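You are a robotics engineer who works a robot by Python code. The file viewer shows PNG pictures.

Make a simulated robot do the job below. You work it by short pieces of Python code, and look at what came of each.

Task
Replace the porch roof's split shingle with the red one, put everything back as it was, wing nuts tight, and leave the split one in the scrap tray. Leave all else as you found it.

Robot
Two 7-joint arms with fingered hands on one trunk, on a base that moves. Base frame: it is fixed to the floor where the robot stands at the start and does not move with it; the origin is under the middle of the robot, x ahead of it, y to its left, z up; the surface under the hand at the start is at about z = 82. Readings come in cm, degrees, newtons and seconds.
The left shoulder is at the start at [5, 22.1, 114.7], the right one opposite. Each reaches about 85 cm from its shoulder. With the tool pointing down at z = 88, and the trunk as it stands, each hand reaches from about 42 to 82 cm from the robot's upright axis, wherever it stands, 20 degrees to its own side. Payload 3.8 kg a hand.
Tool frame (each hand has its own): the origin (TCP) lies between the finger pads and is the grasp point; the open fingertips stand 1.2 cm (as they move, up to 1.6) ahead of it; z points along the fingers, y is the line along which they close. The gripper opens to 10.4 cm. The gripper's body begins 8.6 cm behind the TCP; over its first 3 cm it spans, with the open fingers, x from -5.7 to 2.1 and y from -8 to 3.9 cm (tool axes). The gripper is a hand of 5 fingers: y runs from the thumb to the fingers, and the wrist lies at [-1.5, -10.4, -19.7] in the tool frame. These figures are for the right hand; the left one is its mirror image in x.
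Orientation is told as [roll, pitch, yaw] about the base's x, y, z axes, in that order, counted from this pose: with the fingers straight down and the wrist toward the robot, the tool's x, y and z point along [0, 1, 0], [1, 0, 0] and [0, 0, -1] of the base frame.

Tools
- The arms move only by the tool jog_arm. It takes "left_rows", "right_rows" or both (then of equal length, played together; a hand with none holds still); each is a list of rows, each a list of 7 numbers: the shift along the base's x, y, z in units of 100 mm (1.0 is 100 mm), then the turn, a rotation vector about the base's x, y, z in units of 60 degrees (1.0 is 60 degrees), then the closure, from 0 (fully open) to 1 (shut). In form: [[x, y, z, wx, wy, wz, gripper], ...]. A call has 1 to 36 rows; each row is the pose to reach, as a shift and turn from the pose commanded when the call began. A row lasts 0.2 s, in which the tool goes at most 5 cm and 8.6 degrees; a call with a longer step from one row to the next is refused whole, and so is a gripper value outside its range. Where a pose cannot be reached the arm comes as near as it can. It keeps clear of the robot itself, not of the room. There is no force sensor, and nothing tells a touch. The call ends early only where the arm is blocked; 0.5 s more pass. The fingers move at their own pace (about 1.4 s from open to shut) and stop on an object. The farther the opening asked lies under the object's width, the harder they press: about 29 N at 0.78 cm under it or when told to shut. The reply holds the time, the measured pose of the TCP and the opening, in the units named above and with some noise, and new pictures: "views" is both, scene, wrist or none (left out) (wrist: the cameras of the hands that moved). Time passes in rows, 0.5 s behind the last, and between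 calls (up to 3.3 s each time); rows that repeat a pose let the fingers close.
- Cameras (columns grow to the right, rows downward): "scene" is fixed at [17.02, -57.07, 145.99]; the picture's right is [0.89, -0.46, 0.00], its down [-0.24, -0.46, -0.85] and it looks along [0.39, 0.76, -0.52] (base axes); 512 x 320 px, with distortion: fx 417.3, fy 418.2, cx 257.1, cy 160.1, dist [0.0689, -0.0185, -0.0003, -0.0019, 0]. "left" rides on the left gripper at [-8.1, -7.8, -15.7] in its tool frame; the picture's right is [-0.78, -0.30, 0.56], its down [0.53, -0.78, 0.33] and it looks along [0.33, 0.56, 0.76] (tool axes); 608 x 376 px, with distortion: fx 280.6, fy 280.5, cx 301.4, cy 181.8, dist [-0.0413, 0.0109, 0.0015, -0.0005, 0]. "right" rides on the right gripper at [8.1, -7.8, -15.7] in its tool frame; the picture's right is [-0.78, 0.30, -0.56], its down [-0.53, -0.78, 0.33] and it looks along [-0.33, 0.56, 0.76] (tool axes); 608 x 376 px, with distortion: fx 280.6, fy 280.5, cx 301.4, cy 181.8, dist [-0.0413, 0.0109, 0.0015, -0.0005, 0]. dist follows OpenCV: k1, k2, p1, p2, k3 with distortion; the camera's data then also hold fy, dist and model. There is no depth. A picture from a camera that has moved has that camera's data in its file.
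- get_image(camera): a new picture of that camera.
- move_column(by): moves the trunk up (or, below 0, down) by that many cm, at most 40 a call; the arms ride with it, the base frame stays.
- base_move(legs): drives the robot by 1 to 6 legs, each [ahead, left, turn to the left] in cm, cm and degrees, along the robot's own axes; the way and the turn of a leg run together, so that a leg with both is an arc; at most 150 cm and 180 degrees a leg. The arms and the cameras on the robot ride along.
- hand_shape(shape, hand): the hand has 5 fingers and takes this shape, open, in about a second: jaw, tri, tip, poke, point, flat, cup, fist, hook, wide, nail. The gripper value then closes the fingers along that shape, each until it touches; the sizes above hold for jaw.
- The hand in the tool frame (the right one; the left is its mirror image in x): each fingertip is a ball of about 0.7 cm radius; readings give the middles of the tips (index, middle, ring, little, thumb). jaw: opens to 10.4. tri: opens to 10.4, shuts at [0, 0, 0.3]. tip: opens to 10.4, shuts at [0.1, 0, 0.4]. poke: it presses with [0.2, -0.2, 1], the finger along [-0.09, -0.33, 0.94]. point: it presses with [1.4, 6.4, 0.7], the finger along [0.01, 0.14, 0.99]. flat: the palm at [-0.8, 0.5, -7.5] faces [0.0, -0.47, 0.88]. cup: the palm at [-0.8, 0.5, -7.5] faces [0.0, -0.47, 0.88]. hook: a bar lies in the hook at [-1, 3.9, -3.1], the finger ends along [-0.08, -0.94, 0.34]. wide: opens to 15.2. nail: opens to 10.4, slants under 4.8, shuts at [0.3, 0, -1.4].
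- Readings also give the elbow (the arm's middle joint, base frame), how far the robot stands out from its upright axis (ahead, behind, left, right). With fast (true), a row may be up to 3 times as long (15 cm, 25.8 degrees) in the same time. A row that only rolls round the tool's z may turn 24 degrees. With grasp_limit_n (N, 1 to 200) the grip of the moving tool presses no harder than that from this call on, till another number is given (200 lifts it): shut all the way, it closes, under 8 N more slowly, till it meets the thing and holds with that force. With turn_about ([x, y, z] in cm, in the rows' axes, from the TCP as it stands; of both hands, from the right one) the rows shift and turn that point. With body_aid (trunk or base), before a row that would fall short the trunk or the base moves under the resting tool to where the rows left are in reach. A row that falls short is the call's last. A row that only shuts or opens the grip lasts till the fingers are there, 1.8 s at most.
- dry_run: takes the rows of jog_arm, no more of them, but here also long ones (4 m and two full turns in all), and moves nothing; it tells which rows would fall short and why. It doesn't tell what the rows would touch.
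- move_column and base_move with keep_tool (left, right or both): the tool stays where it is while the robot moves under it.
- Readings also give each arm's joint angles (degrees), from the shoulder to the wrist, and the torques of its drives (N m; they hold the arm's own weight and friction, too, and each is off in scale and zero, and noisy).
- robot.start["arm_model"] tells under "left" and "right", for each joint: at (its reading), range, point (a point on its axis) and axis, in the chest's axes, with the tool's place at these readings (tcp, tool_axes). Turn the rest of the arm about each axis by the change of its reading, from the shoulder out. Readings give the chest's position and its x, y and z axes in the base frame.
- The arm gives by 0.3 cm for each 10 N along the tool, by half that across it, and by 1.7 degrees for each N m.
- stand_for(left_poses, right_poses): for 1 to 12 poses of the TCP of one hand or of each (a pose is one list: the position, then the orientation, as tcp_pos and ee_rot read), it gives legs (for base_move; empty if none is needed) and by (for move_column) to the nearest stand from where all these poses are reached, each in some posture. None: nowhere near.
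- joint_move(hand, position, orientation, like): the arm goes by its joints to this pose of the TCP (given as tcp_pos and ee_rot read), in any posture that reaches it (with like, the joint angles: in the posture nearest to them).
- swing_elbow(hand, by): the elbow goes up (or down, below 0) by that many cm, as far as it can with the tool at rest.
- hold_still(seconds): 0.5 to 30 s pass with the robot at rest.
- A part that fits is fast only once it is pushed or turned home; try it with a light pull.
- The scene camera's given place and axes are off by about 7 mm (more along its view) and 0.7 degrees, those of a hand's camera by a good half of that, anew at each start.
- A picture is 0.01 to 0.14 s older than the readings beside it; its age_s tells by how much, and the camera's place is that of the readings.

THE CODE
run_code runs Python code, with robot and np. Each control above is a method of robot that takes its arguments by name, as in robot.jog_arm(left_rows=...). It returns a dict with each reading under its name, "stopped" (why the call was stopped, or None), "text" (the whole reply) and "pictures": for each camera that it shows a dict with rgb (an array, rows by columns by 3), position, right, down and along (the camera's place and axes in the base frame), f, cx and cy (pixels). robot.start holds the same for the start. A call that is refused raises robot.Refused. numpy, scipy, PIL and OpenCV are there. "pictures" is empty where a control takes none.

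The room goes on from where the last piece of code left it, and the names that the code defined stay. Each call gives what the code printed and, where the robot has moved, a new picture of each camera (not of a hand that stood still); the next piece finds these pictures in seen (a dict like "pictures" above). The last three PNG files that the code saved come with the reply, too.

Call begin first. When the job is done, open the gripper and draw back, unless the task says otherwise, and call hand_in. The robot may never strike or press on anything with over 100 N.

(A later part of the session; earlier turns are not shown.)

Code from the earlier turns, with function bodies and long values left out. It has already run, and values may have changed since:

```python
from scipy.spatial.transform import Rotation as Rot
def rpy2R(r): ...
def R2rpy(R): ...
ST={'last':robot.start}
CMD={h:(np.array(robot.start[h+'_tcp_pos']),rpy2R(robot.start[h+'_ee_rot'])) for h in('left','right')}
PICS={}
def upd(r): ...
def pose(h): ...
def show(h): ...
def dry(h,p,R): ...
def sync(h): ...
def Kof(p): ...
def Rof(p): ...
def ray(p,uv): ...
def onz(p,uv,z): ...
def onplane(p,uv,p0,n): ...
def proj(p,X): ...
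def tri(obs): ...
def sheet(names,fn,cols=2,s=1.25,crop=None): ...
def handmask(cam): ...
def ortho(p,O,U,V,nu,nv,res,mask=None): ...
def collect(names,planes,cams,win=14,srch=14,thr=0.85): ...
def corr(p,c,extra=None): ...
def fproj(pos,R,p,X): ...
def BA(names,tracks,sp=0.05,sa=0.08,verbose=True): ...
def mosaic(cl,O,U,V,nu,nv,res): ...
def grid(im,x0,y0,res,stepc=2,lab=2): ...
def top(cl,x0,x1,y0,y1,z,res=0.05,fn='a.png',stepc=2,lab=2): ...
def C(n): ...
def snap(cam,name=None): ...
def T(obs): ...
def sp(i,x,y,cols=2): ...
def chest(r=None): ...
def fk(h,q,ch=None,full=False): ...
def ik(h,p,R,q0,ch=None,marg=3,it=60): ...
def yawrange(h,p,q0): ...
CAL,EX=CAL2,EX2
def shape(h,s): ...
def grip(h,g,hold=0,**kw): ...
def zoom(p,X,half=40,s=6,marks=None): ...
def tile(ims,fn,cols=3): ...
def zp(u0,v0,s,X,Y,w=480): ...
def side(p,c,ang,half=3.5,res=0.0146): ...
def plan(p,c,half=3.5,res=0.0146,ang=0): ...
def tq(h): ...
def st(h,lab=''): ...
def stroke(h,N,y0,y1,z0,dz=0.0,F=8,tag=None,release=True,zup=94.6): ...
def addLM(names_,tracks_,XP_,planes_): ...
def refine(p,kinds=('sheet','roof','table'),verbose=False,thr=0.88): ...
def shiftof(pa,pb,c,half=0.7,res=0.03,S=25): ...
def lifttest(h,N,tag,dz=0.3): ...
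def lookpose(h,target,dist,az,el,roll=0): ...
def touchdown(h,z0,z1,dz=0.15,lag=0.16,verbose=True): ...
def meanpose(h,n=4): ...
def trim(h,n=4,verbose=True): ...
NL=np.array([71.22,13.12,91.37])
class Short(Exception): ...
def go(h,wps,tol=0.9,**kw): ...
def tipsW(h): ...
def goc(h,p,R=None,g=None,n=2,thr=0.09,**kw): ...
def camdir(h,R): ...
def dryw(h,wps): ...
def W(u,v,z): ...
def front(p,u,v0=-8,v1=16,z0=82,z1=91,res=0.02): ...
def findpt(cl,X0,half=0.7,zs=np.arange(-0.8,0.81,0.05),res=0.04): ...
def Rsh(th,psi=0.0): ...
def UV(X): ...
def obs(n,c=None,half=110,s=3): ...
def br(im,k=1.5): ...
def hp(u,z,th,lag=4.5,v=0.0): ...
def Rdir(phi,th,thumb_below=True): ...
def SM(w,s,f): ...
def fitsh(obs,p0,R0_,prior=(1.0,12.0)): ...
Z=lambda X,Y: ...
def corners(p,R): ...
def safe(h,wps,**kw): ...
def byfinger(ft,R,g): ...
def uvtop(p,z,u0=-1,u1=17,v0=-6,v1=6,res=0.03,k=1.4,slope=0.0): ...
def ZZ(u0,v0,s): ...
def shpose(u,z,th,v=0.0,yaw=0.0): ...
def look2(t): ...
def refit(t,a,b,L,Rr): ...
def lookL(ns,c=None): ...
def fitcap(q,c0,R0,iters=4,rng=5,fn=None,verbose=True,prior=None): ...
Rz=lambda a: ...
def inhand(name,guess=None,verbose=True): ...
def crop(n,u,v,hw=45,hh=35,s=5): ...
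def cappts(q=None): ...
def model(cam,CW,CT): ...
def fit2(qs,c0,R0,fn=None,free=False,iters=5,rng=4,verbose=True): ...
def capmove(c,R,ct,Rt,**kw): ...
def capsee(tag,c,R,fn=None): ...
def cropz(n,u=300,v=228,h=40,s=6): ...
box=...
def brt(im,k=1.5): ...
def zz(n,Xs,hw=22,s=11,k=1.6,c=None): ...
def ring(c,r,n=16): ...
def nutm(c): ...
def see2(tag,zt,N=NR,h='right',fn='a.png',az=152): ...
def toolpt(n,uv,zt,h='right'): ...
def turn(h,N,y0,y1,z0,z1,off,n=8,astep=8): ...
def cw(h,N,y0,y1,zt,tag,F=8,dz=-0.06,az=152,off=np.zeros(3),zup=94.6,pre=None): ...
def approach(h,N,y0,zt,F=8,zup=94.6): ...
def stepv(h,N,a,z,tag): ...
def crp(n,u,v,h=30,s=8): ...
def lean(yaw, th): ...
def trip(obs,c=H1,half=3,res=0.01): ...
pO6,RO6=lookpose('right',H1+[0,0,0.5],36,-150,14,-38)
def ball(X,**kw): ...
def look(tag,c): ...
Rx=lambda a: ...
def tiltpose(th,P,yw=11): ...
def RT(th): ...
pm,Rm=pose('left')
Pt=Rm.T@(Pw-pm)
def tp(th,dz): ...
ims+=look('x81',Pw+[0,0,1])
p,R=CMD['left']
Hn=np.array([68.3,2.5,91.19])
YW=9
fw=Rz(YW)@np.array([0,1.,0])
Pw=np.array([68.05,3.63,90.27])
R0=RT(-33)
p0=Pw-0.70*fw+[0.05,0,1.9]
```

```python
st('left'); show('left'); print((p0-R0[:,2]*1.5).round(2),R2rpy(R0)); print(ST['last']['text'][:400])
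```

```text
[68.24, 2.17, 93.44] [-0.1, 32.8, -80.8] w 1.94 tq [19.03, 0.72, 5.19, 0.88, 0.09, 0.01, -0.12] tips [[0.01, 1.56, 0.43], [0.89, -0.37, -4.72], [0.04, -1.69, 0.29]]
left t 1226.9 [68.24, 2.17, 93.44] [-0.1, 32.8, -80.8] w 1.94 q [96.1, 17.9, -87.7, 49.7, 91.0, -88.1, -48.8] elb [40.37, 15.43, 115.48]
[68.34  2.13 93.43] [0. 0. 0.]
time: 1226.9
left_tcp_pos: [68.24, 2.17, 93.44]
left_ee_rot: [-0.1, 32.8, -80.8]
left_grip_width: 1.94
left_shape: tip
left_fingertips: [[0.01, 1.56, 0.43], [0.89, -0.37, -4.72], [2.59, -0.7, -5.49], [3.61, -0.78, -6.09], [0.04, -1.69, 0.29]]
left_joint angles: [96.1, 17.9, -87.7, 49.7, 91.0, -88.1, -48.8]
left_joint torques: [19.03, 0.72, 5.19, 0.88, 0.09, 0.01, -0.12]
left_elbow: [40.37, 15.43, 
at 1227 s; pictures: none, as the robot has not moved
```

```python
R0=np.array([[0,1,0],[1,0,0],[0,0,-1.]])
sync('left'); Rg=RT(-33); print(np.round(R2rpy(Rg),1),np.round(R2rpy(CMD['left'][1]),1))
p0=Pw-0.70*fw+[0.05,0,1.9]
CMD['left']=(p0-Rg[:,2]*1.5,Rg)
go('left',(p0,None,None),quiet=True,step=0.4); st('left'); print((tipsW('left')[[0,4]]-Pw).round(2)); ims=look('x83',Pw+[0,0,1])
tile(ims,'a.png',cols=2)
```

```text
[  0.  33. -81.] [ -0.1  32.8 -80.8]
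 [68.27, 2.85, 92.12] [-0.1, 32.8, -80.8] w 1.94 tq [18.51, 0.1, 4.97, 0.66, 0.02, 0.09, -0.16] tips [[0.01, 1.56, 0.43], [0.89, -0.37, -4.72], [0.04, -1.69, 0.29]]
[[ 0.4  -1.84  0.64]
 [ 0.01  0.78  2.52]]
at 1228 s; pictures: scene, left, a.png
```

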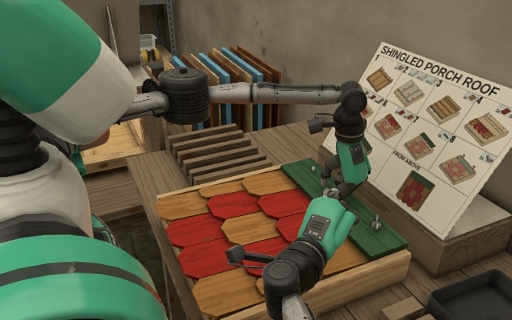

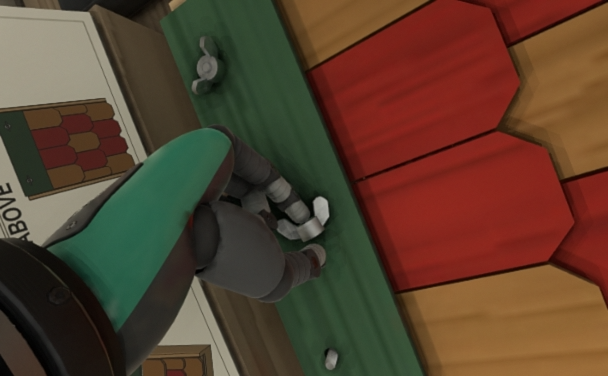

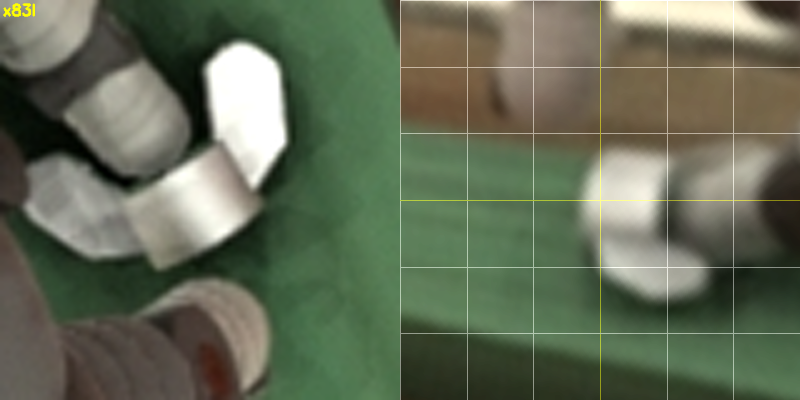

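```python
go('left',(p0+[-0.1,0,0.03],None,None),quiet=True)
grip('left',1.0,hold=8,grasp_limit_n=3); st('left'); print((tipsW('left')[[0,4]]-Pw).round(2)); ims=look('x84',Pw+[0,0,1])
pm,Rm=pose('left'); Pt=Rm.T@(Pw-pm); Pt[0]=0; print(Pt.round(2))
safe('left',[tp(-23,0.1),tp(-13,0.12),tp(-3,0.12)],quiet=True,astep=4); st('left'); print((tipsW('left')[[0,4]]-Pw).round(2)); ims+=look('x85',Pw+[0,0,1])
tile(ims[0::2]+ims[1::2],'a.png',cols=2)
```

```text
[68.13, 2.92, 92.27] [-0.1, 32.8, -80.8] w 0.02 tq [18.15, 0.79, 4.79, 0.42, 0.0, 0.03, -0.1] tips [[-0.24, -0.02, 0.24], [0.94, -0.38, -5.26], [0.04, -0.56, 0.16]]
[[-0.18 -0.6   1.81]
 [ 0.03 -0.15  2.17]]
[0.   0.48 2.07]
 [67.91, 3.96, 92.97] [0.0, 2.9, -80.9] w 0.02 tq [14.04, 2.15, 4.5, 1.8, -0.04, 0.33, -0.1] tips [[-0.19, 0.22, 0.45], [0.94, -0.38, -5.26], [0.04, -0.56, 0.16]]
[[-0.3   0.11  2.24]
 [-0.19  0.9   2.57]]
at 1234 s; pictures: scene, left, a.png
```

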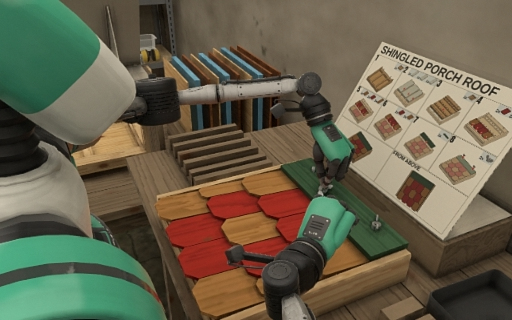

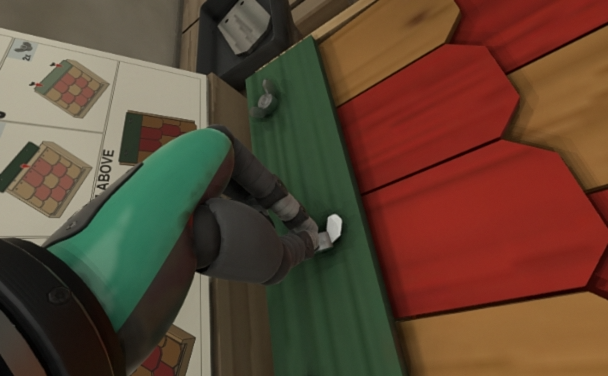

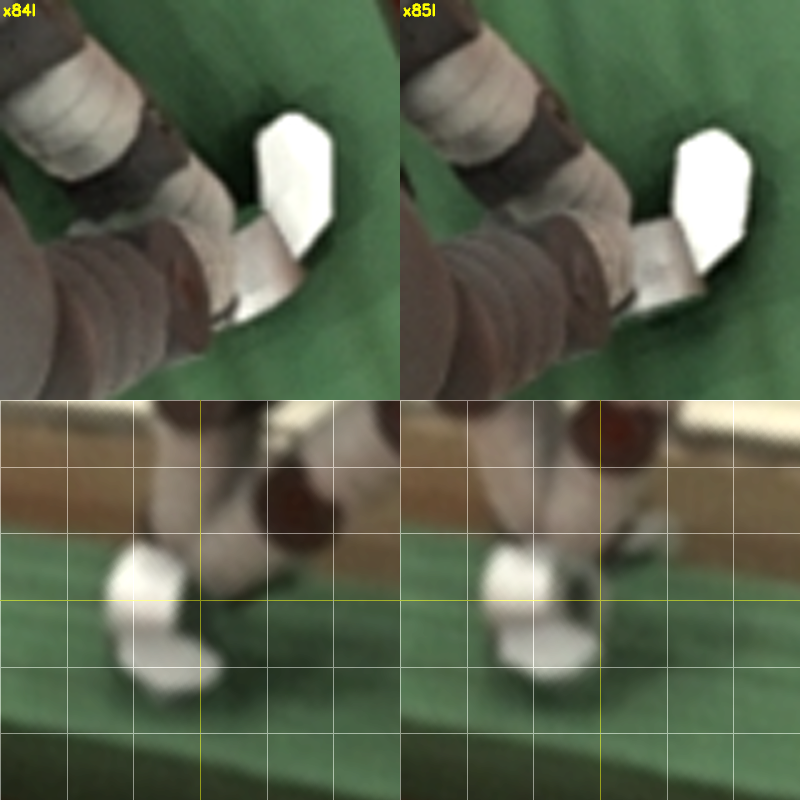

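```python
p,R=CMD['left']
go('left',(p+[0,0,2.2],None,None),quiet=True,step=0.6)
go('left',([68.0,3.8,95],rpy2R([0,0,-79]),0.76),quiet=True,astep=6,hold=2)
snap('left','x86l'); snap('right','x86r'); refine('x86l',verbose=True); refine('x86r',kinds=('sheet',))
Hn=np.array([68.0,4.8,91.19])
tile([brt(plan('x86l',Hn,3,0.01),1.2),brt(side('x86r',Hn,-60,3,0.01),1.2)],'a.png',cols=2)
def wingR(d,a,lam):
    d=np.array(d)/np.linalg.norm(d); a=np.array(a)-d*(np.array(a)@d); a/=np.linalg.norm(a); m=np.cross(d,a); m*=np.sign(m[2]) if abs(m[2])>1e-3 else 1
    z=-(np.cos(np.radians(lam))*m+np.sin(np.radians(lam))*a); return np.array([np.cross(d,z),d,z]).T
dd=Rz(-2.3)@np.array([np.cos(np.radians(25)),0,np.sin(np.radians(25))]); aa=Rz(-2.3)@np.array([0,-1.,0])
Rw=wingR(dd,aa,40); print(np.round(R2rpy(Rw),1),'cam',(Rw@[-8.1,-7.8,-15.7]).round(1),'wrist',(Rw@[1.5,-10.4,-19.7]).round(1))
print(dryw('left',[([66,3,97],rpy2R([0,0,0]),None),([66.1,3.5,91.4],Rw,None)]))
print(dryw('left',[([66,3,97],rpy2R([0,0,0]),None),([68,3.5,92.2],lean(0,45),None)]))
```

```text
x86l n 38 corr [-0.09  0.01 -0.03 -0.01  0.09  0.11] res 0.21584136180442215
[ 40.  -25.   -2.3] cam [-10.6 -15.9   2.9] wrist [-16.7 -10.9  10.2]
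every row is in reach
every row is in reach
at 1236 s; pictures: scene, left, a.png
```

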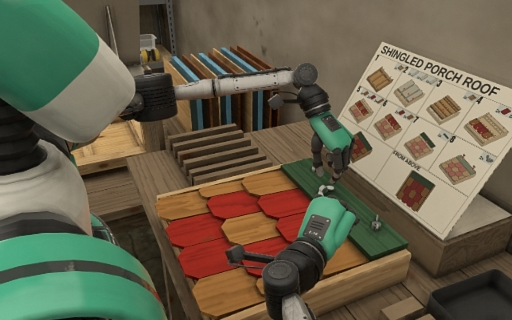

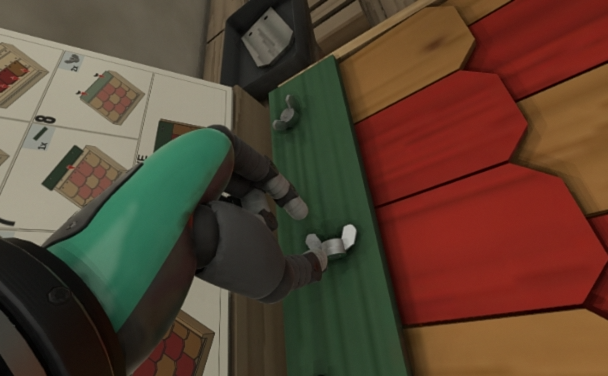

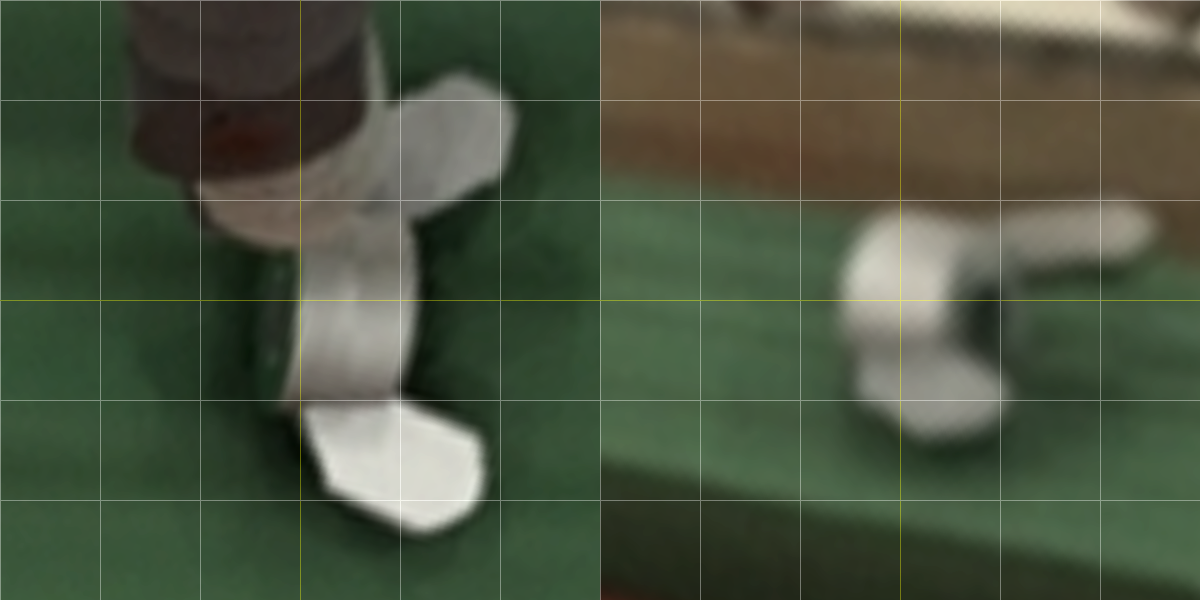

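```python
Rq=rpy2R([0,0,-86]); Hn=np.array([67.9,4.47,91.19])
go('left',(Hn+[0.03,0.03,2.5],Rq,0.78),quiet=True); go('left',(Hn+[0.03,0.03,0.3],None,None),quiet=True,step=0.6); st('left'); print((tipsW('left')[[0,4]]-Hn).round(2))
grip('left',1.0,hold=8,grasp_limit_n=5); st('left'); ims=look('x87',Hn)
pm,Rm=pose('left'); Ht=Rm.T@(Hn-pm); print(Ht.round(2))
He=np.array([66.2,4.0,91.19]); Re=lean(-92.3,-6)
go('left',[(Hn+[0,0,0.6]-Rq@Ht,None,None),(He+[0,0,0.6]-Re@Ht,Re,None),(He+[0,0,0.15]-Re@Ht,Re,None)],quiet=True,step=0.6); st('left'); ims+=look('x88',He)
refine('x88l',verbose=True)
tile(ims[0::2]+[brt(plan('x88l',He,3,0.015),1.2)]+ims[1::2]+[brt(plan('x88l',[66.2,4,90.27],3,0.015),1.2)],'a.png',cols=3)
```

```text
[67.79, 4.38, 91.52] [-0.1, -0.1, -85.9] w 2.19 tq [17.9, 1.73, 5.86, 2.87, 0.6, 0.26, -0.08] tips [[0.01, 1.86, 0.41], [0.94, -0.35, -4.64], [0.01, -1.94, 0.27]]
[[ 0.03 -1.95 -0.08]
 [-0.24  1.85  0.06]]
 [67.83, 4.37, 91.53] [-0.1, -0.1, -85.9] w 0.42 tq [17.81, 1.69, 5.94, 2.59, 0.64, 0.23, -0.04] tips [[-0.19, 0.94, 0.5], [0.82, -0.2, -5.64], [0.01, -1.07, 0.31]]
[ 0.08 -0.1   0.34]
 [65.99, 3.9, 91.72] [5.9, -0.3, -92.1] w 0.42 tq [16.31, 1.99, 7.34, 2.06, 0.64, 0.25, -0.09] tips [[-0.19, 0.94, 0.5], [0.82, -0.2, -5.64], [0.01, -1.07, 0.31]]
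x88l n 29 corr [-0.12  0.05 -0.01 -0.21  0.06  0.06] res 0.32207978653445934
at 1242 s; pictures: scene, left, a.png
```

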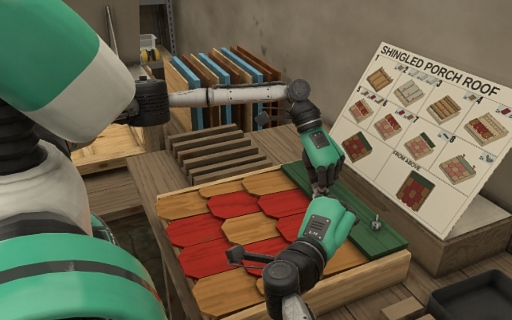

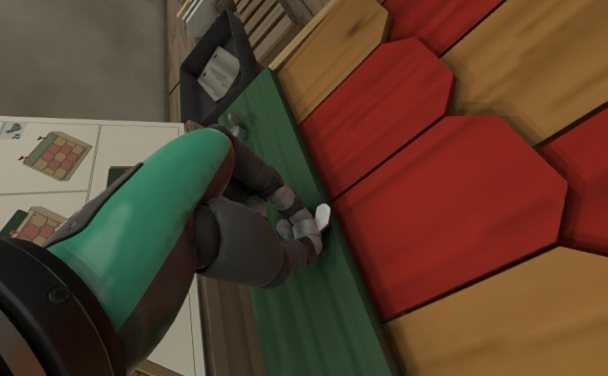

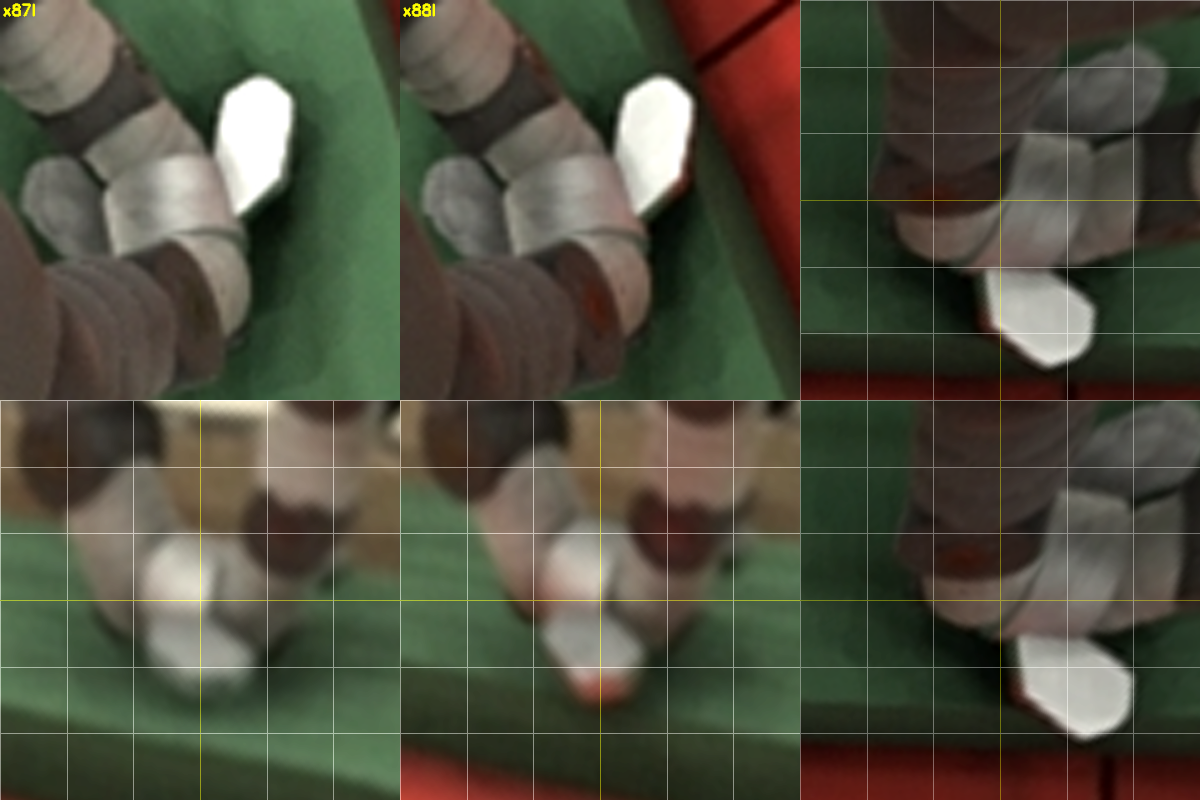

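```python
p=He+[0.08,0,-0.06]-Re@Ht
go('left',(p,None,None),quiet=True); st('left')
grip('left',0.87,hold=2); grip('left',0.72,hold=2); ims=look('x89',He)
go('left',(p+[0,0,3.5],None,None),quiet=True,step=0.7); snap('left','x90l'); snap('right','x90r')
safe('right',[(pO6+[-3,-10,8],RO6,None)],quiet=True)
safe('left',[([68,8,97],rpy2R([0,0,-30]),None),([68,11,98],rpy2R([0,-12,0]),None)],quiet=True); snap('left','x91')
safe('left',[([65,2,97],rpy2R([0,0,35]),None)],quiet=True); snap('left','x92')
for n in['x90l','x91','x92']: refine(n,verbose=True)
tile([brt(plan(n,He,3,0.01),1.2) for n in['x90l','x91','x92']]+[brt(side(refine('x90r',kinds=('sheet',)),He,-60,3,0.01),1.2)],'a.png',cols=2)
```

```text
[66.02, 3.94, 91.61] [5.9, 0.3, -92.1] w 0.42 tq [17.06, 2.29, 6.49, 2.88, 0.51, 0.34, -0.04] tips [[-0.19, 0.94, 0.5], [0.82, -0.2, -5.64], [0.01, -1.07, 0.31]]
x90l n 33 corr [-0.11  0.03 -0.08 -0.11  0.11  0.1 ] res 0.3143011137914016
x91 n 37 corr [ 0.07 -0.06  0.02 -0.02 -0.01 -0.05] res 0.11965645689518567
x92 n 24 corr [ 0.04 -0.02  0.1  -0.   -0.05  0.03] res 0.15622658832108982
at 1254 s; pictures: scene, right, left, a.png
```

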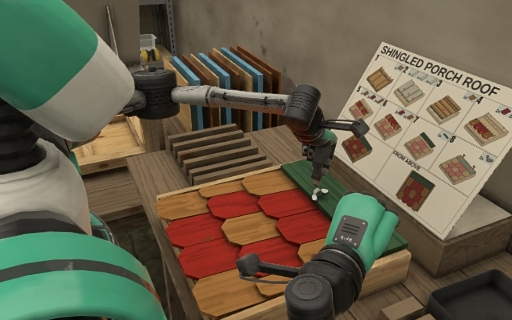

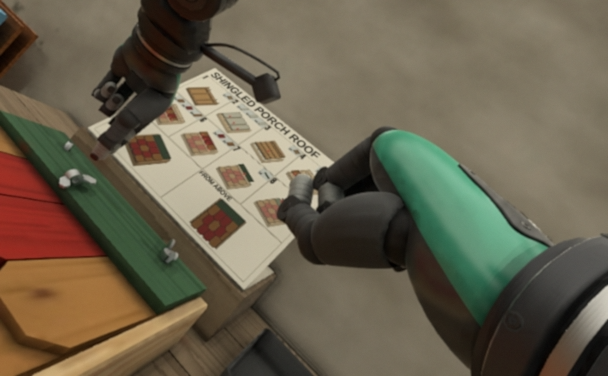

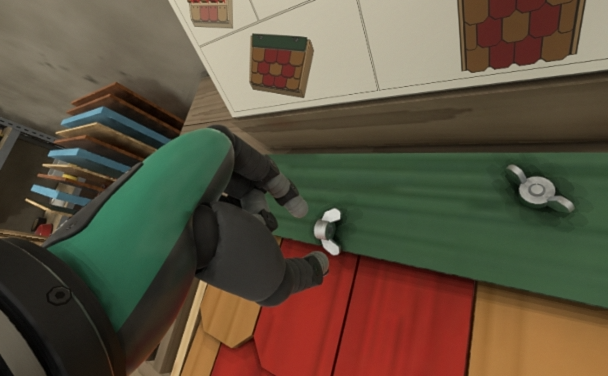

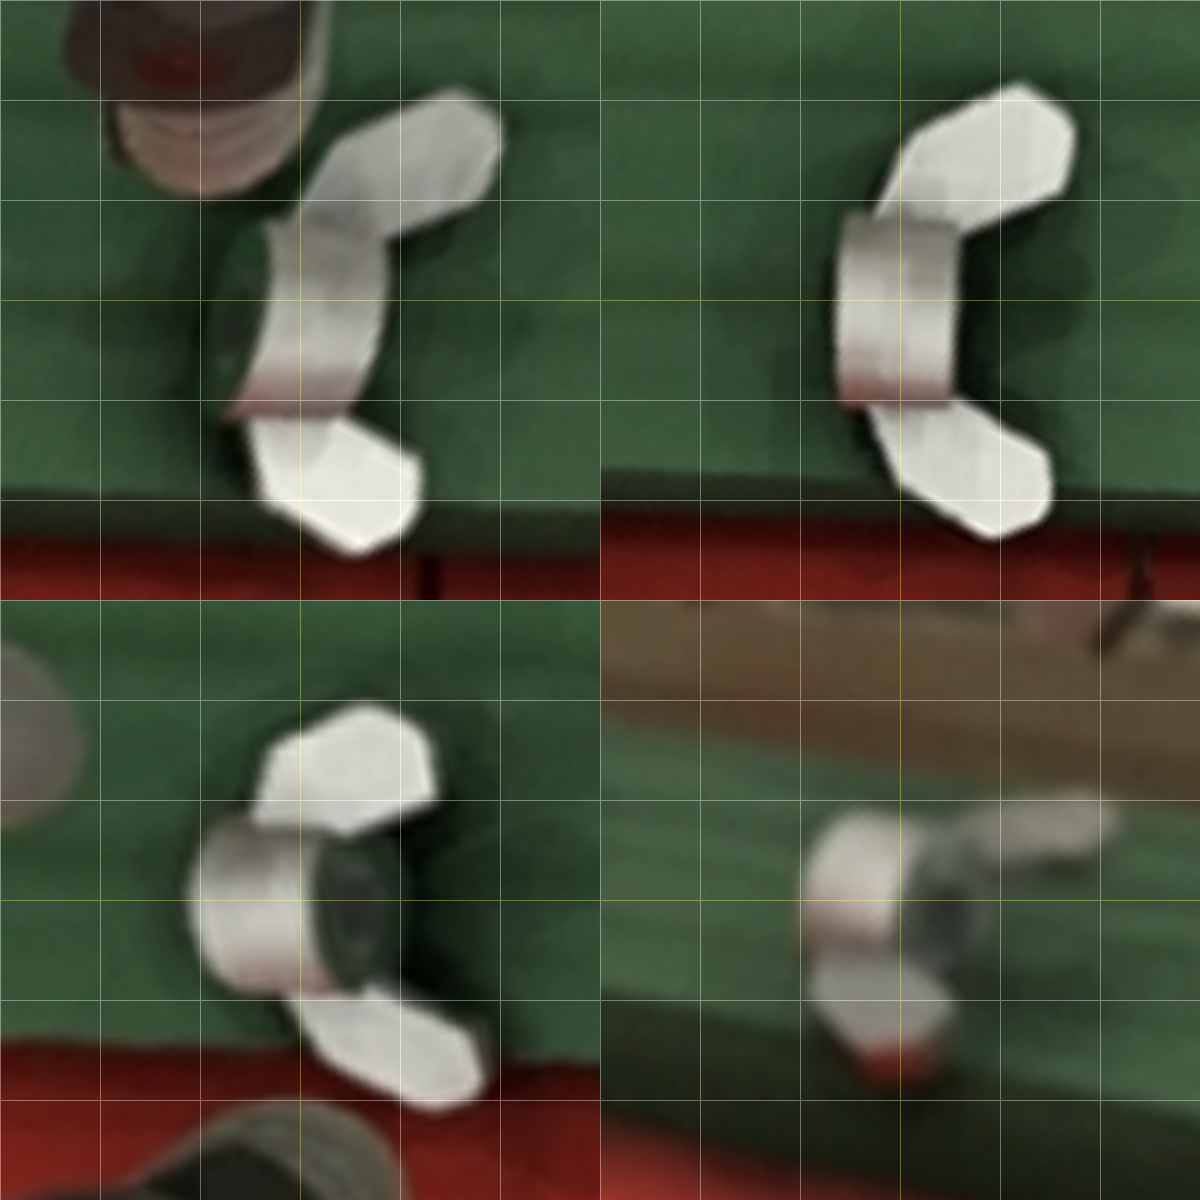

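```python
A,ea=trip([('x90l',(455,91)),('x91',(421,86)),('x92',(367,105))],c=He)
Bq,eb=trip([('x90l',(357,554)),('x91',(393,538)),('x92',(436,508))],c=He)
d=(A-Bq)/np.linalg.norm(A-Bq); print(A,ea,Bq,eb,np.linalg.norm(A-Bq),'yaw',np.degrees(np.arctan2(d[1],d[0])),'rise',np.degrees(np.arcsin(d[2])))
aa=np.cross(d,[0,0,1.]); aa/=np.linalg.norm(aa); mm=np.cross(aa,d); print(aa.round(3),mm.round(3))
Mw=(A+Bq)/2-0.19*mm; print('mid of tips',Mw.round(2))
pO7,RO7=lookpose('right',Mw,44,-108,30,-20); B=pO7+(box*[-1,1,1])@RO7.T; print(pO7.round(1),np.round(R2rpy(RO7)),B.min(0).round(1),B.max(0).round(1),(pO7+RO7@[8.1,-7.8,-15.7]).round(1),dryw('right',[(pO7,RO7,None)]))
```

```text
[67.91  2.83 91.96] [0.08, 0.04, 0.07] [64.07  3.06 90.35] [0.1, 0.02, 0.09] 4.170203831948748 yaw -3.4276834239163625 rise 22.71032334838761
[-0.06  -0.998  0.   ] [-0.385  0.023  0.922]
mid of tips [66.06  2.94 90.98]
[ 67.  -22.  103.8] [ 12. -36.  57.] [ 55.2 -46.5 100.7] [ 73.8 -18.8 116.9] [ 54.3 -33.3 113. ] every row is in reach
at 1254 s; pictures: scene
```

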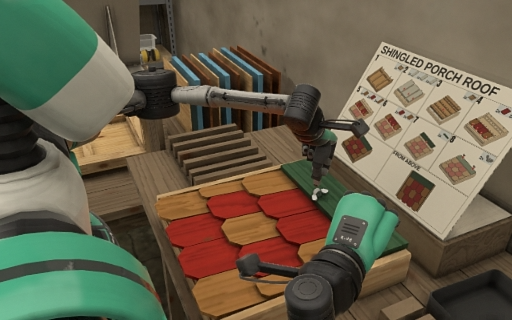

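```python
safe('right',[([56,-34,110],rpy2R([0,0,20]),None)],quiet=True); show('right')
Mw=np.array([66.06,2.97,91.06]); Rw=wingR(d,aa,40); pw=Mw-0.34*Rw[:,2]
safe('left',[([65,1,97],rpy2R([10,-8,0]),0.5),(pw-Rw[:,2]*4+[0,0,1],Rw,None),(pw-Rw[:,2]*2.2,None,None)],quiet=True,astep=6,step=1.5); show('left')
goc('left',pw-Rw[:,2]*2.2,Rw)
def wlook(tag,extra=0):
    snap('left',tag); q=refine(tag,verbose=True); raw=corr(PICS[tag],CAL['left']); p,R=pose('left')
    tips=np.array(ST['last']['left_fingertips'])[[0,4]]; X=p+tips@R.T
    # tips in the refined frame
    Xr=(X-raw['position'])@Rof(raw)@Rof(q).T+q['position']
    print(tag,'tips rel. to wing-tip line (d, a, m):',((Xr-Mw)@np.array([d,aa,mm]).T).round(2).tolist())
    return brt(zoom(q,Mw,40,7,marks=np.array([A,Bq,Xr[0],Xr[1]])),1.3)
im1=wlook('x93')
go('left',(CMD['left'][0]+Rw[:,2]*1.1,None,None),quiet=True,step=0.5); im2=wlook('x94')
tile([im1,im2],'a.png',cols=2)
```

```text
right hand would fall short: row 1, 2, 3, 4, 5 (row 1: joint 4 at its end (1 is at the shoulder); short by 2.4 cm and 12.0 degrees; another posture of the arm reaches the last pose; with body_aid the robot looks for a place from which the rows are in reach)
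Traceback (most recent call last):
  File "code208", line 2, in <module>
    safe('right',[([56,-34,110],rpy2R([0,0,20]),None)],quiet=True); show('right')
    ~~~~^^^^^^^^^^^^^^^^^^^^^^^^^^^^^^^^^^^^^^^^^^^^^^^^^^^^^^^^^^
  File "code81", line 5, in safe
    if not t.startswith('every'): print(t); raise Short('dry')
                                            ^^^^^^^^^^^^^^^^^^
Short: dry
at 1254 s; pictures: scene
```

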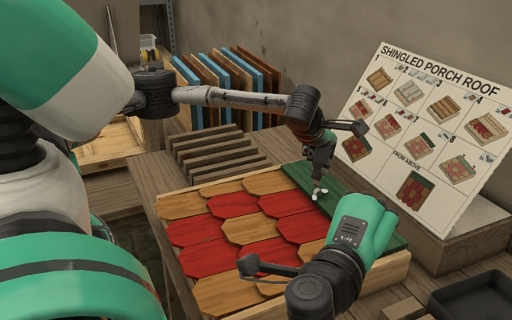

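```python
show('right')
safe('right',[([62,-30,108],None,None),([64,-38,108],rpy2R([0,-10,10]),None)],quiet=True); show('right')
Mw=np.array([66.06,2.97,91.06]); Rw=wingR(d,aa,40); pw=Mw-0.34*Rw[:,2]
safe('left',[([65,1,97],rpy2R([10,-8,0]),0.5),(pw-Rw[:,2]*4+[0,0,1],Rw,None),(pw-Rw[:,2]*2.2,None,None)],quiet=True,astep=6,step=1.5); show('left')
goc('left',pw-Rw[:,2]*2.2,Rw)
def wlook(tag,extra=0):
    snap('left',tag); q=refine(tag,verbose=True); raw=corr(PICS[tag],CAL['left']); p,R=pose('left')
    tips=np.array(ST['last']['left_fingertips'])[[0,4]]; X=p+tips@R.T
    Xr=(X-raw['position'])@Rof(raw)@Rof(q).T+q['position']
    print(tag,'tips rel. to wing-tip line (d, a, m):',((Xr-Mw)@np.array([d,aa,mm]).T).round(2).tolist())
    return brt(zoom(q,Mw,40,7,marks=np.array([A,Bq,Xr[0],Xr[1]])),1.3)
im1=wlook('x93')
go('left',(CMD['left'][0]+Rw[:,2]*1.1,None,None),quiet=True,step=0.5); im2=wlook('x94')
tile([im1,im2],'a.png',cols=2)
```

```text
right t 1253.5 [54.63, -22.95, 106.25] [-9.8, -53.4, 37.8] w 0.01 q [74.5, 79.2, -82.5, 143.7, 156.8, 35.3, -85.7] elb [19.6, -63.44, 113.19]
right hand would fall short: row 3, 4, 5, 6, 7 (row 3: joint 3, 5 at its end (1 is at the shoulder); short by 0.4 cm and 2.0 degrees; another posture of the arm reaches the last pose; with body_aid the robot looks for a place from which the rows are in reach)
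Traceback (most recent call last):
  File "code209", line 3, in <module>
    safe('right',[([62,-30,108],None,None),([64,-38,108],rpy2R([0,-10,10]),None)],quiet=True); show('right')
    ~~~~^^^^^^^^^^^^^^^^^^^^^^^^^^^^^^^^^^^^^^^^^^^^^^^^^^^^^^^^^^^^^^^^^^^^^^^^^^^^^^^^^^^^^
  File "code81", line 5, in safe
    if not t.startswith('every'): print(t); raise Short('dry')
                                            ^^^^^^^^^^^^^^^^^^
Short: dry
at 1254 s; pictures: scene
```

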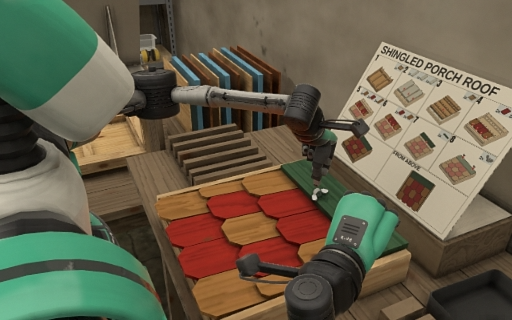

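```python
safe('left',[([62,14,101],rpy2R([0,0,0]),None)],quiet=True)
safe('right',[([60,-24,114],None,None)],quiet=True); show('right')
try:
    r=upd(robot.joint_move(hand='right',position=[58,-32,114],orientation=[0,-10,10],like=[70,45,-45,115,65,-78,45]))
except robot.Refused as e: print('refused',e)
sync('right'); show('right'); print(ST['last']['stands out'])
```

```text
right t 1256.8 [60.03, -23.83, 113.98] [-9.7, -53.3, 38.1] w 0.01 q [147.8, 67.1, -141.5, 134.3, 163.8, 30.8, -65.7] elb [21.59, -61.09, 124.85]
right t 1260.1 [58.06, -31.95, 113.99] [0.2, -9.8, 10.2] w 0.01 q [88.5, 60.0, -51.0, 119.3, 67.9, -85.9, 42.6] elb [28.49, -59.32, 115.36]
[59.2, 38.3, 55.2, 53.9]
at 1260 s; pictures: scene, right, left
```

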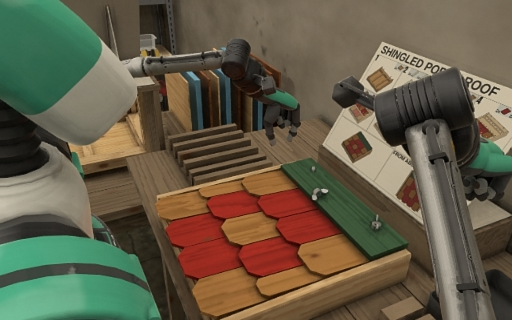

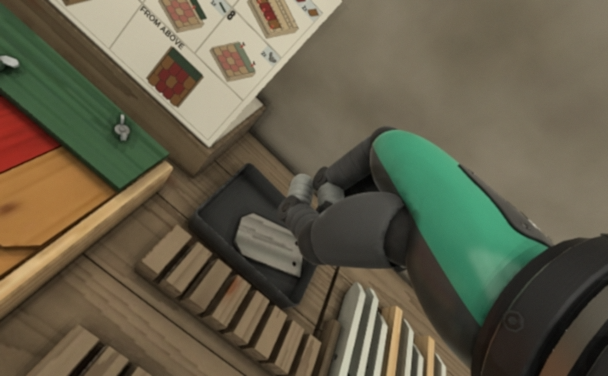

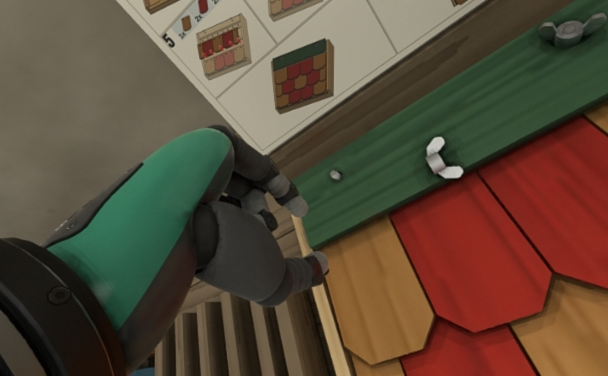

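```python
Mw=np.array([66.06,2.97,91.06]); Rw=wingR(d,aa,40); pw=Mw-0.34*Rw[:,2]
safe('left',[([65,2,98],rpy2R([10,-8,0]),0.5),(pw-Rw[:,2]*4+[0,0,1],Rw,None),(pw-Rw[:,2]*2.2,None,None)],quiet=True,astep=6,step=1.5); show('left')
goc('left',pw-Rw[:,2]*2.2,Rw)
def wlook(tag,extra=0):
    snap('left',tag); q=refine(tag,verbose=True); raw=corr(PICS[tag],CAL['left']); p,R=pose('left')
    tips=np.array(ST['last']['left_fingertips'])[[0,4]]; X=p+tips@R.T
    Xr=(X-raw['position'])@Rof(raw)@Rof(q).T+q['position']
    print(tag,'tips rel. to wing-tip line (d, a, m):',((Xr-Mw)@np.array([d,aa,mm]).T).round(2).tolist())
    return brt(zoom(q,Mw,50,6,marks=np.array([A,Bq,Xr[0],Xr[1]])),1.3)
im1=wlook('x93')
go('left',(CMD['left'][0]+Rw[:,2]*1.1,None,None),quiet=True,step=0.5); im2=wlook('x94')
tile([im1,im2],'a.png',cols=2)
```

```text
left t 1263.8 [65.29, 1.4, 92.83] [40.1, -22.8, -3.4] w 5.09 q [87.9, 29.9, -100.3, 104.1, 10.9, -100.4, 68.2] elb [38.12, 21.46, 111.09]
x93 n 39 corr [-0.04  0.05  0.11  0.01  0.17 -0.15] res 0.13780390183984537
x93 tips rel. to wing-tip line (d, a, m): [[3.38, 1.3, 1.63], [-3.32, 1.3, 1.77]]
x94 n 38 corr [-0.12  0.07  0.15  0.02  0.25 -0.13] res 0.14544282004794695
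x94 tips rel. to wing-tip line (d, a, m): [[3.31, 0.58, 0.86], [-3.39, 0.59, 1.01]]
at 1265 s; pictures: scene, left, a.png
```

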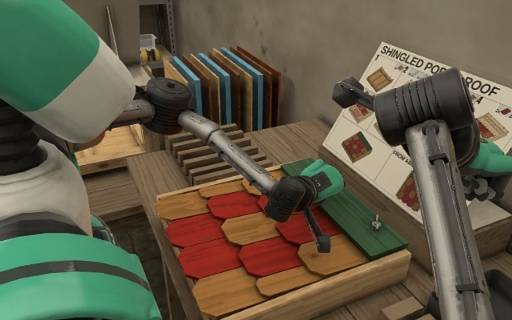

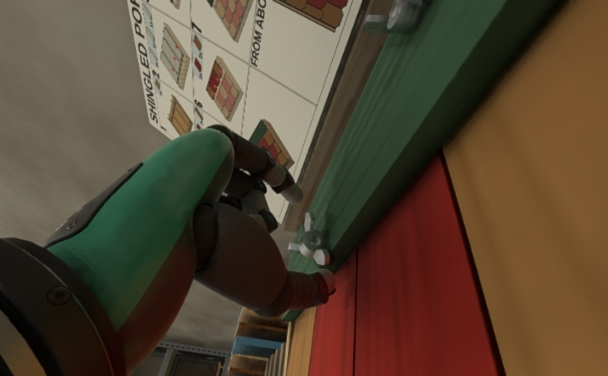

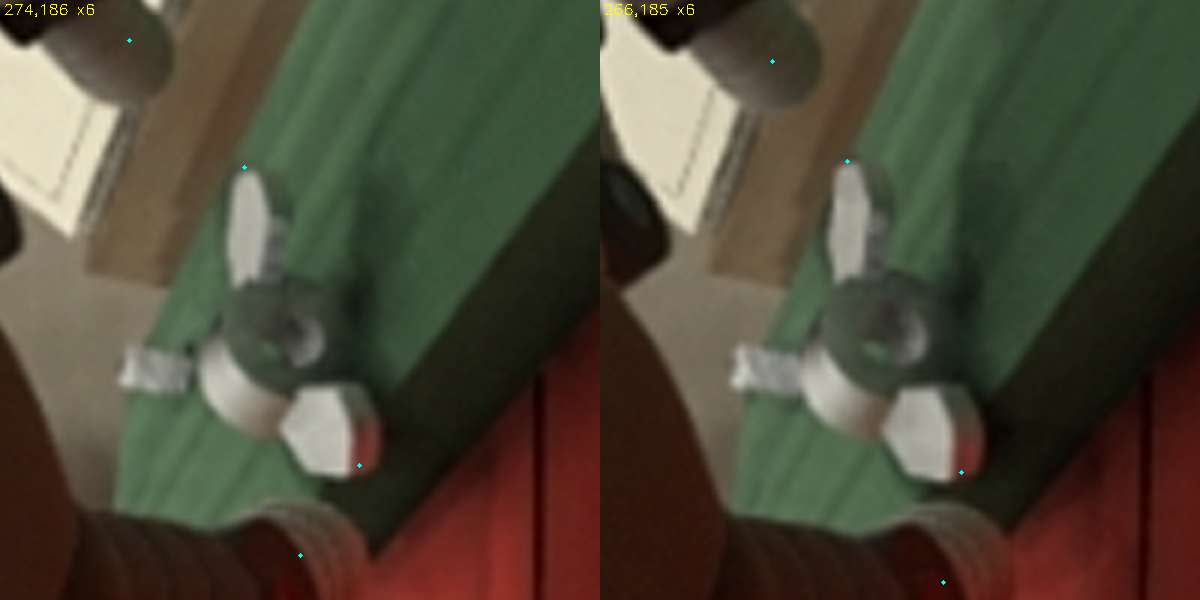

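```python
go('left',(CMD['left'][0]-0.6*aa-0.9*mm,None,None),quiet=True,step=0.4); im1=wlook('x95'); st('left')
grip('left',0.56,hold=2); im2=wlook('x96'); st('left')
tile([im1,im2],'a.png',cols=2)
```

```text
x95 n 35 corr [-0.01  0.1   0.1   0.01  0.06 -0.2 ] res 0.16690028343413132
x95 tips rel. to wing-tip line (d, a, m): [[3.44, 0.03, -0.16], [-3.26, 0.02, -0.03]]
 [66.04, 2.58, 91.23] [40.0, -22.8, -3.5] w 5.09 tq [14.83, 1.34, 6.85, 1.26, -1.11, -0.35, -0.07] tips [[-0.01, 3.3, 0.49], [0.7, -0.37, -4.66], [0.06, -3.4, 0.38]]
x96 n 35 corr [-0.02  0.1   0.09  0.01  0.05 -0.21] res 0.14771721198550836
x96 tips rel. to wing-tip line (d, a, m): [[3.13, 0.06, -0.09], [-2.97, 0.16, -0.03]]
 [66.04, 2.59, 91.23] [39.9, -22.8, -3.4] w 4.67 tq [15.2, 0.93, 6.5, 1.54, -1.16, -0.43, -0.04] tips [[0.0, 3.0, 0.41], [0.81, -0.47, -4.81], [-0.05, -3.1, 0.29]]
at 1267 s; pictures: scene, left, a.png
```

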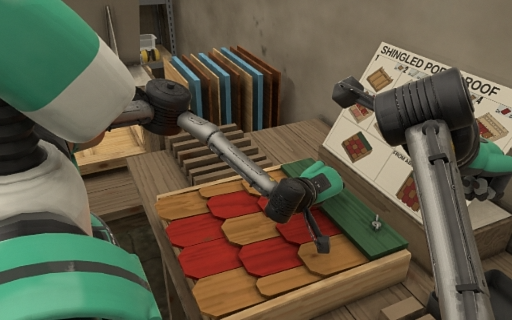

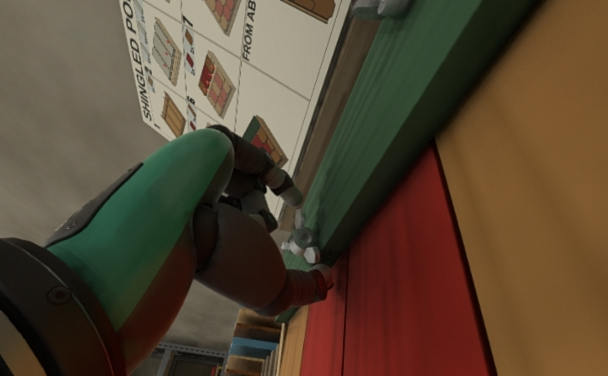

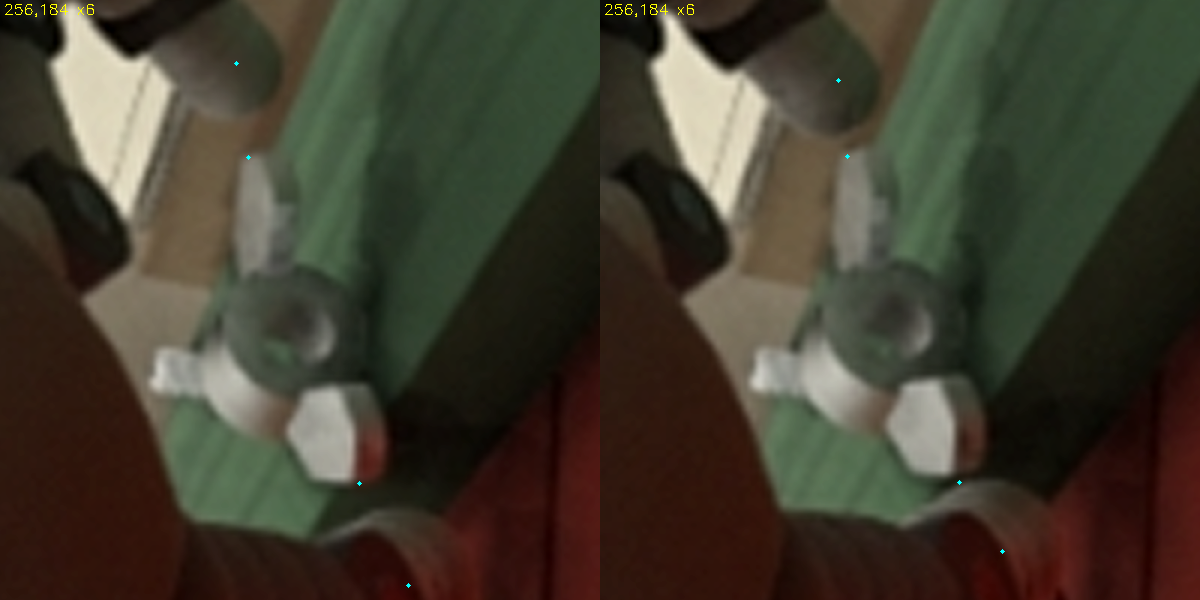

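```python
go('left',(CMD['left'][0]-0.15*aa+0.03*mm,None,None),quiet=True)
grip('left',0.72,hold=8,grasp_limit_n=3); im1=wlook('x97'); st('left')
go('left',(CMD['left'][0]+[0.2,0,0.8],None,None),quiet=True,step=0.3,hold=3); im2=wlook('x98'); st('left')
tile([im1,im2],'a.png',cols=2)
```

```text
x97 n 35 corr [-0.06  0.14  0.05 -0.01  0.05 -0.11] res 0.1408160391244877
x97 tips rel. to wing-tip line (d, a, m): [[2.48, -0.16, 0.3], [-2.66, -0.08, 0.19]]
 [66.04, 2.73, 91.52] [39.9, -22.8, -3.4] w 3.73 tq [14.74, 0.75, 6.65, 1.15, -1.11, -0.41, 0.0] tips [[0.1, 2.33, 0.32], [0.77, -0.43, -5.25], [-0.03, -2.81, 0.34]]
x98 n 37 corr [-0.    0.18  0.13 -0.01  0.26 -0.15] res 0.1448751344221435
x98 tips rel. to wing-tip line (d, a, m): [[2.93, -0.25, 0.86], [-2.21, -0.18, 0.77]]
 [66.19, 2.79, 92.18] [39.9, -22.8, -3.4] w 3.74 tq [14.88, 1.03, 6.86, 1.37, -1.18, -0.37, 0.03] tips [[0.1, 2.33, 0.32], [0.77, -0.43, -5.25], [-0.03, -2.81, 0.34]]
at 1271 s; pictures: scene, left, a.png
```

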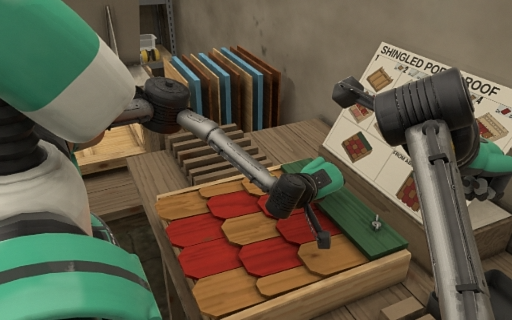

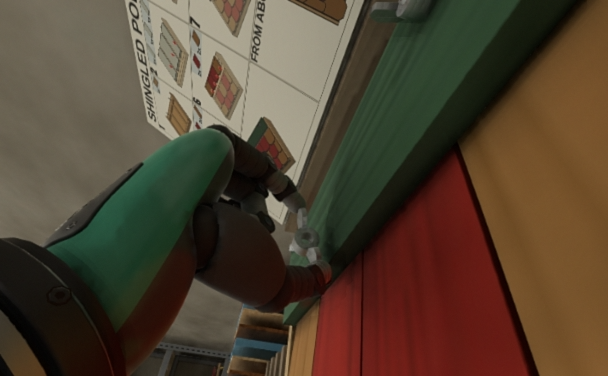

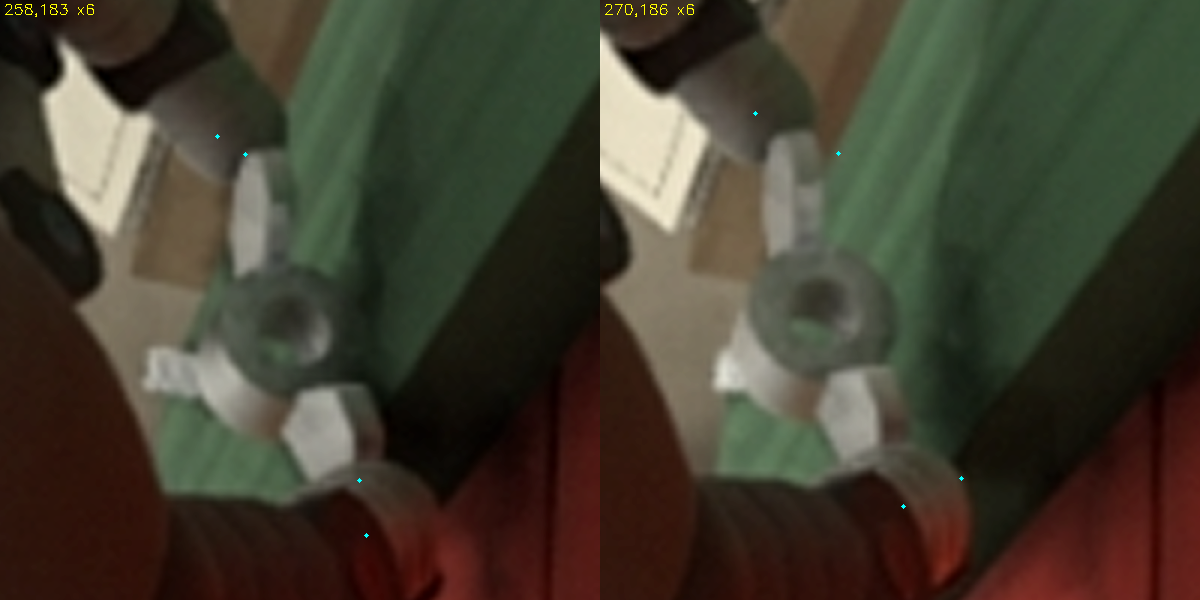

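```python
Mt=np.array([0.03,-0.24,0.33])
def lamR(lam,pitch,yaw=-3.4): return Rz(yaw)@Rot.from_euler('y',-pitch,degrees=True).as_matrix()@Rx(lam)@rpy2R([0,0,0])
def wp(M,lam,pitch,yaw=-3.4): R=lamR(lam,pitch,yaw); return (np.array(M)-R@Mt,R,None)
print(np.round(R2rpy(lamR(40,22.7)),1))
M2=np.array([68.3,3.0,92.8])
safe('left',[wp(M2,38,20),wp(M2,20,10),wp(M2,0,0)],quiet=True,step=0.6,astep=4); st('left'); snap('left','x99')
safe('left',[wp(M2,-25,0),wp(M2+[0,0,0.2],-50,0)],quiet=True,step=0.6,astep=4); st('left'); show('left'); snap('left','x100')
tile([cropz(n,u=306,v=234) for n in['x98','x99','x100']],'a.png')
for az in(-154,-170):
    pO8,RO8=lookpose('right',NL+[0,0,0.5],32,az,14,-38); print(pO8.round(1),dryw('right',[(pO8+[-3,-8,7],RO8,None),(pO8,RO8,None)]))
```

```text
[ 40.  -22.7  -3.4]
 [68.4, 2.97, 93.25] [-0.1, 0.0, -3.1] w 3.04 tq [16.2, 1.92, 7.91, 1.27, -0.51, 0.43, -0.09] tips [[0.04, 2.11, 0.33], [0.99, -0.37, -4.75], [0.03, -2.23, 0.31]]
 [68.5, 3.34, 93.37] [-50.1, 0.3, -3.4] w 3.04 tq [14.09, 3.95, 7.72, 2.66, 0.27, 0.66, -0.11] tips [[0.04, 2.11, 0.33], [0.99, -0.37, -4.75], [0.03, -2.23, 0.31]]
left t 1278.5 [68.5, 3.34, 93.37] [-50.1, 0.3, -3.4] w 3.04 q [63.7, 55.1, -61.9, 85.1, 106.5, -36.6, 21.9] elb [28.11, 31.73, 106.95]
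[62.5 -0.5 97.5] every row is in reach
[59.1  2.5 97.5] every row is in reach
at 1278 s; pictures: scene, left, a.png
```

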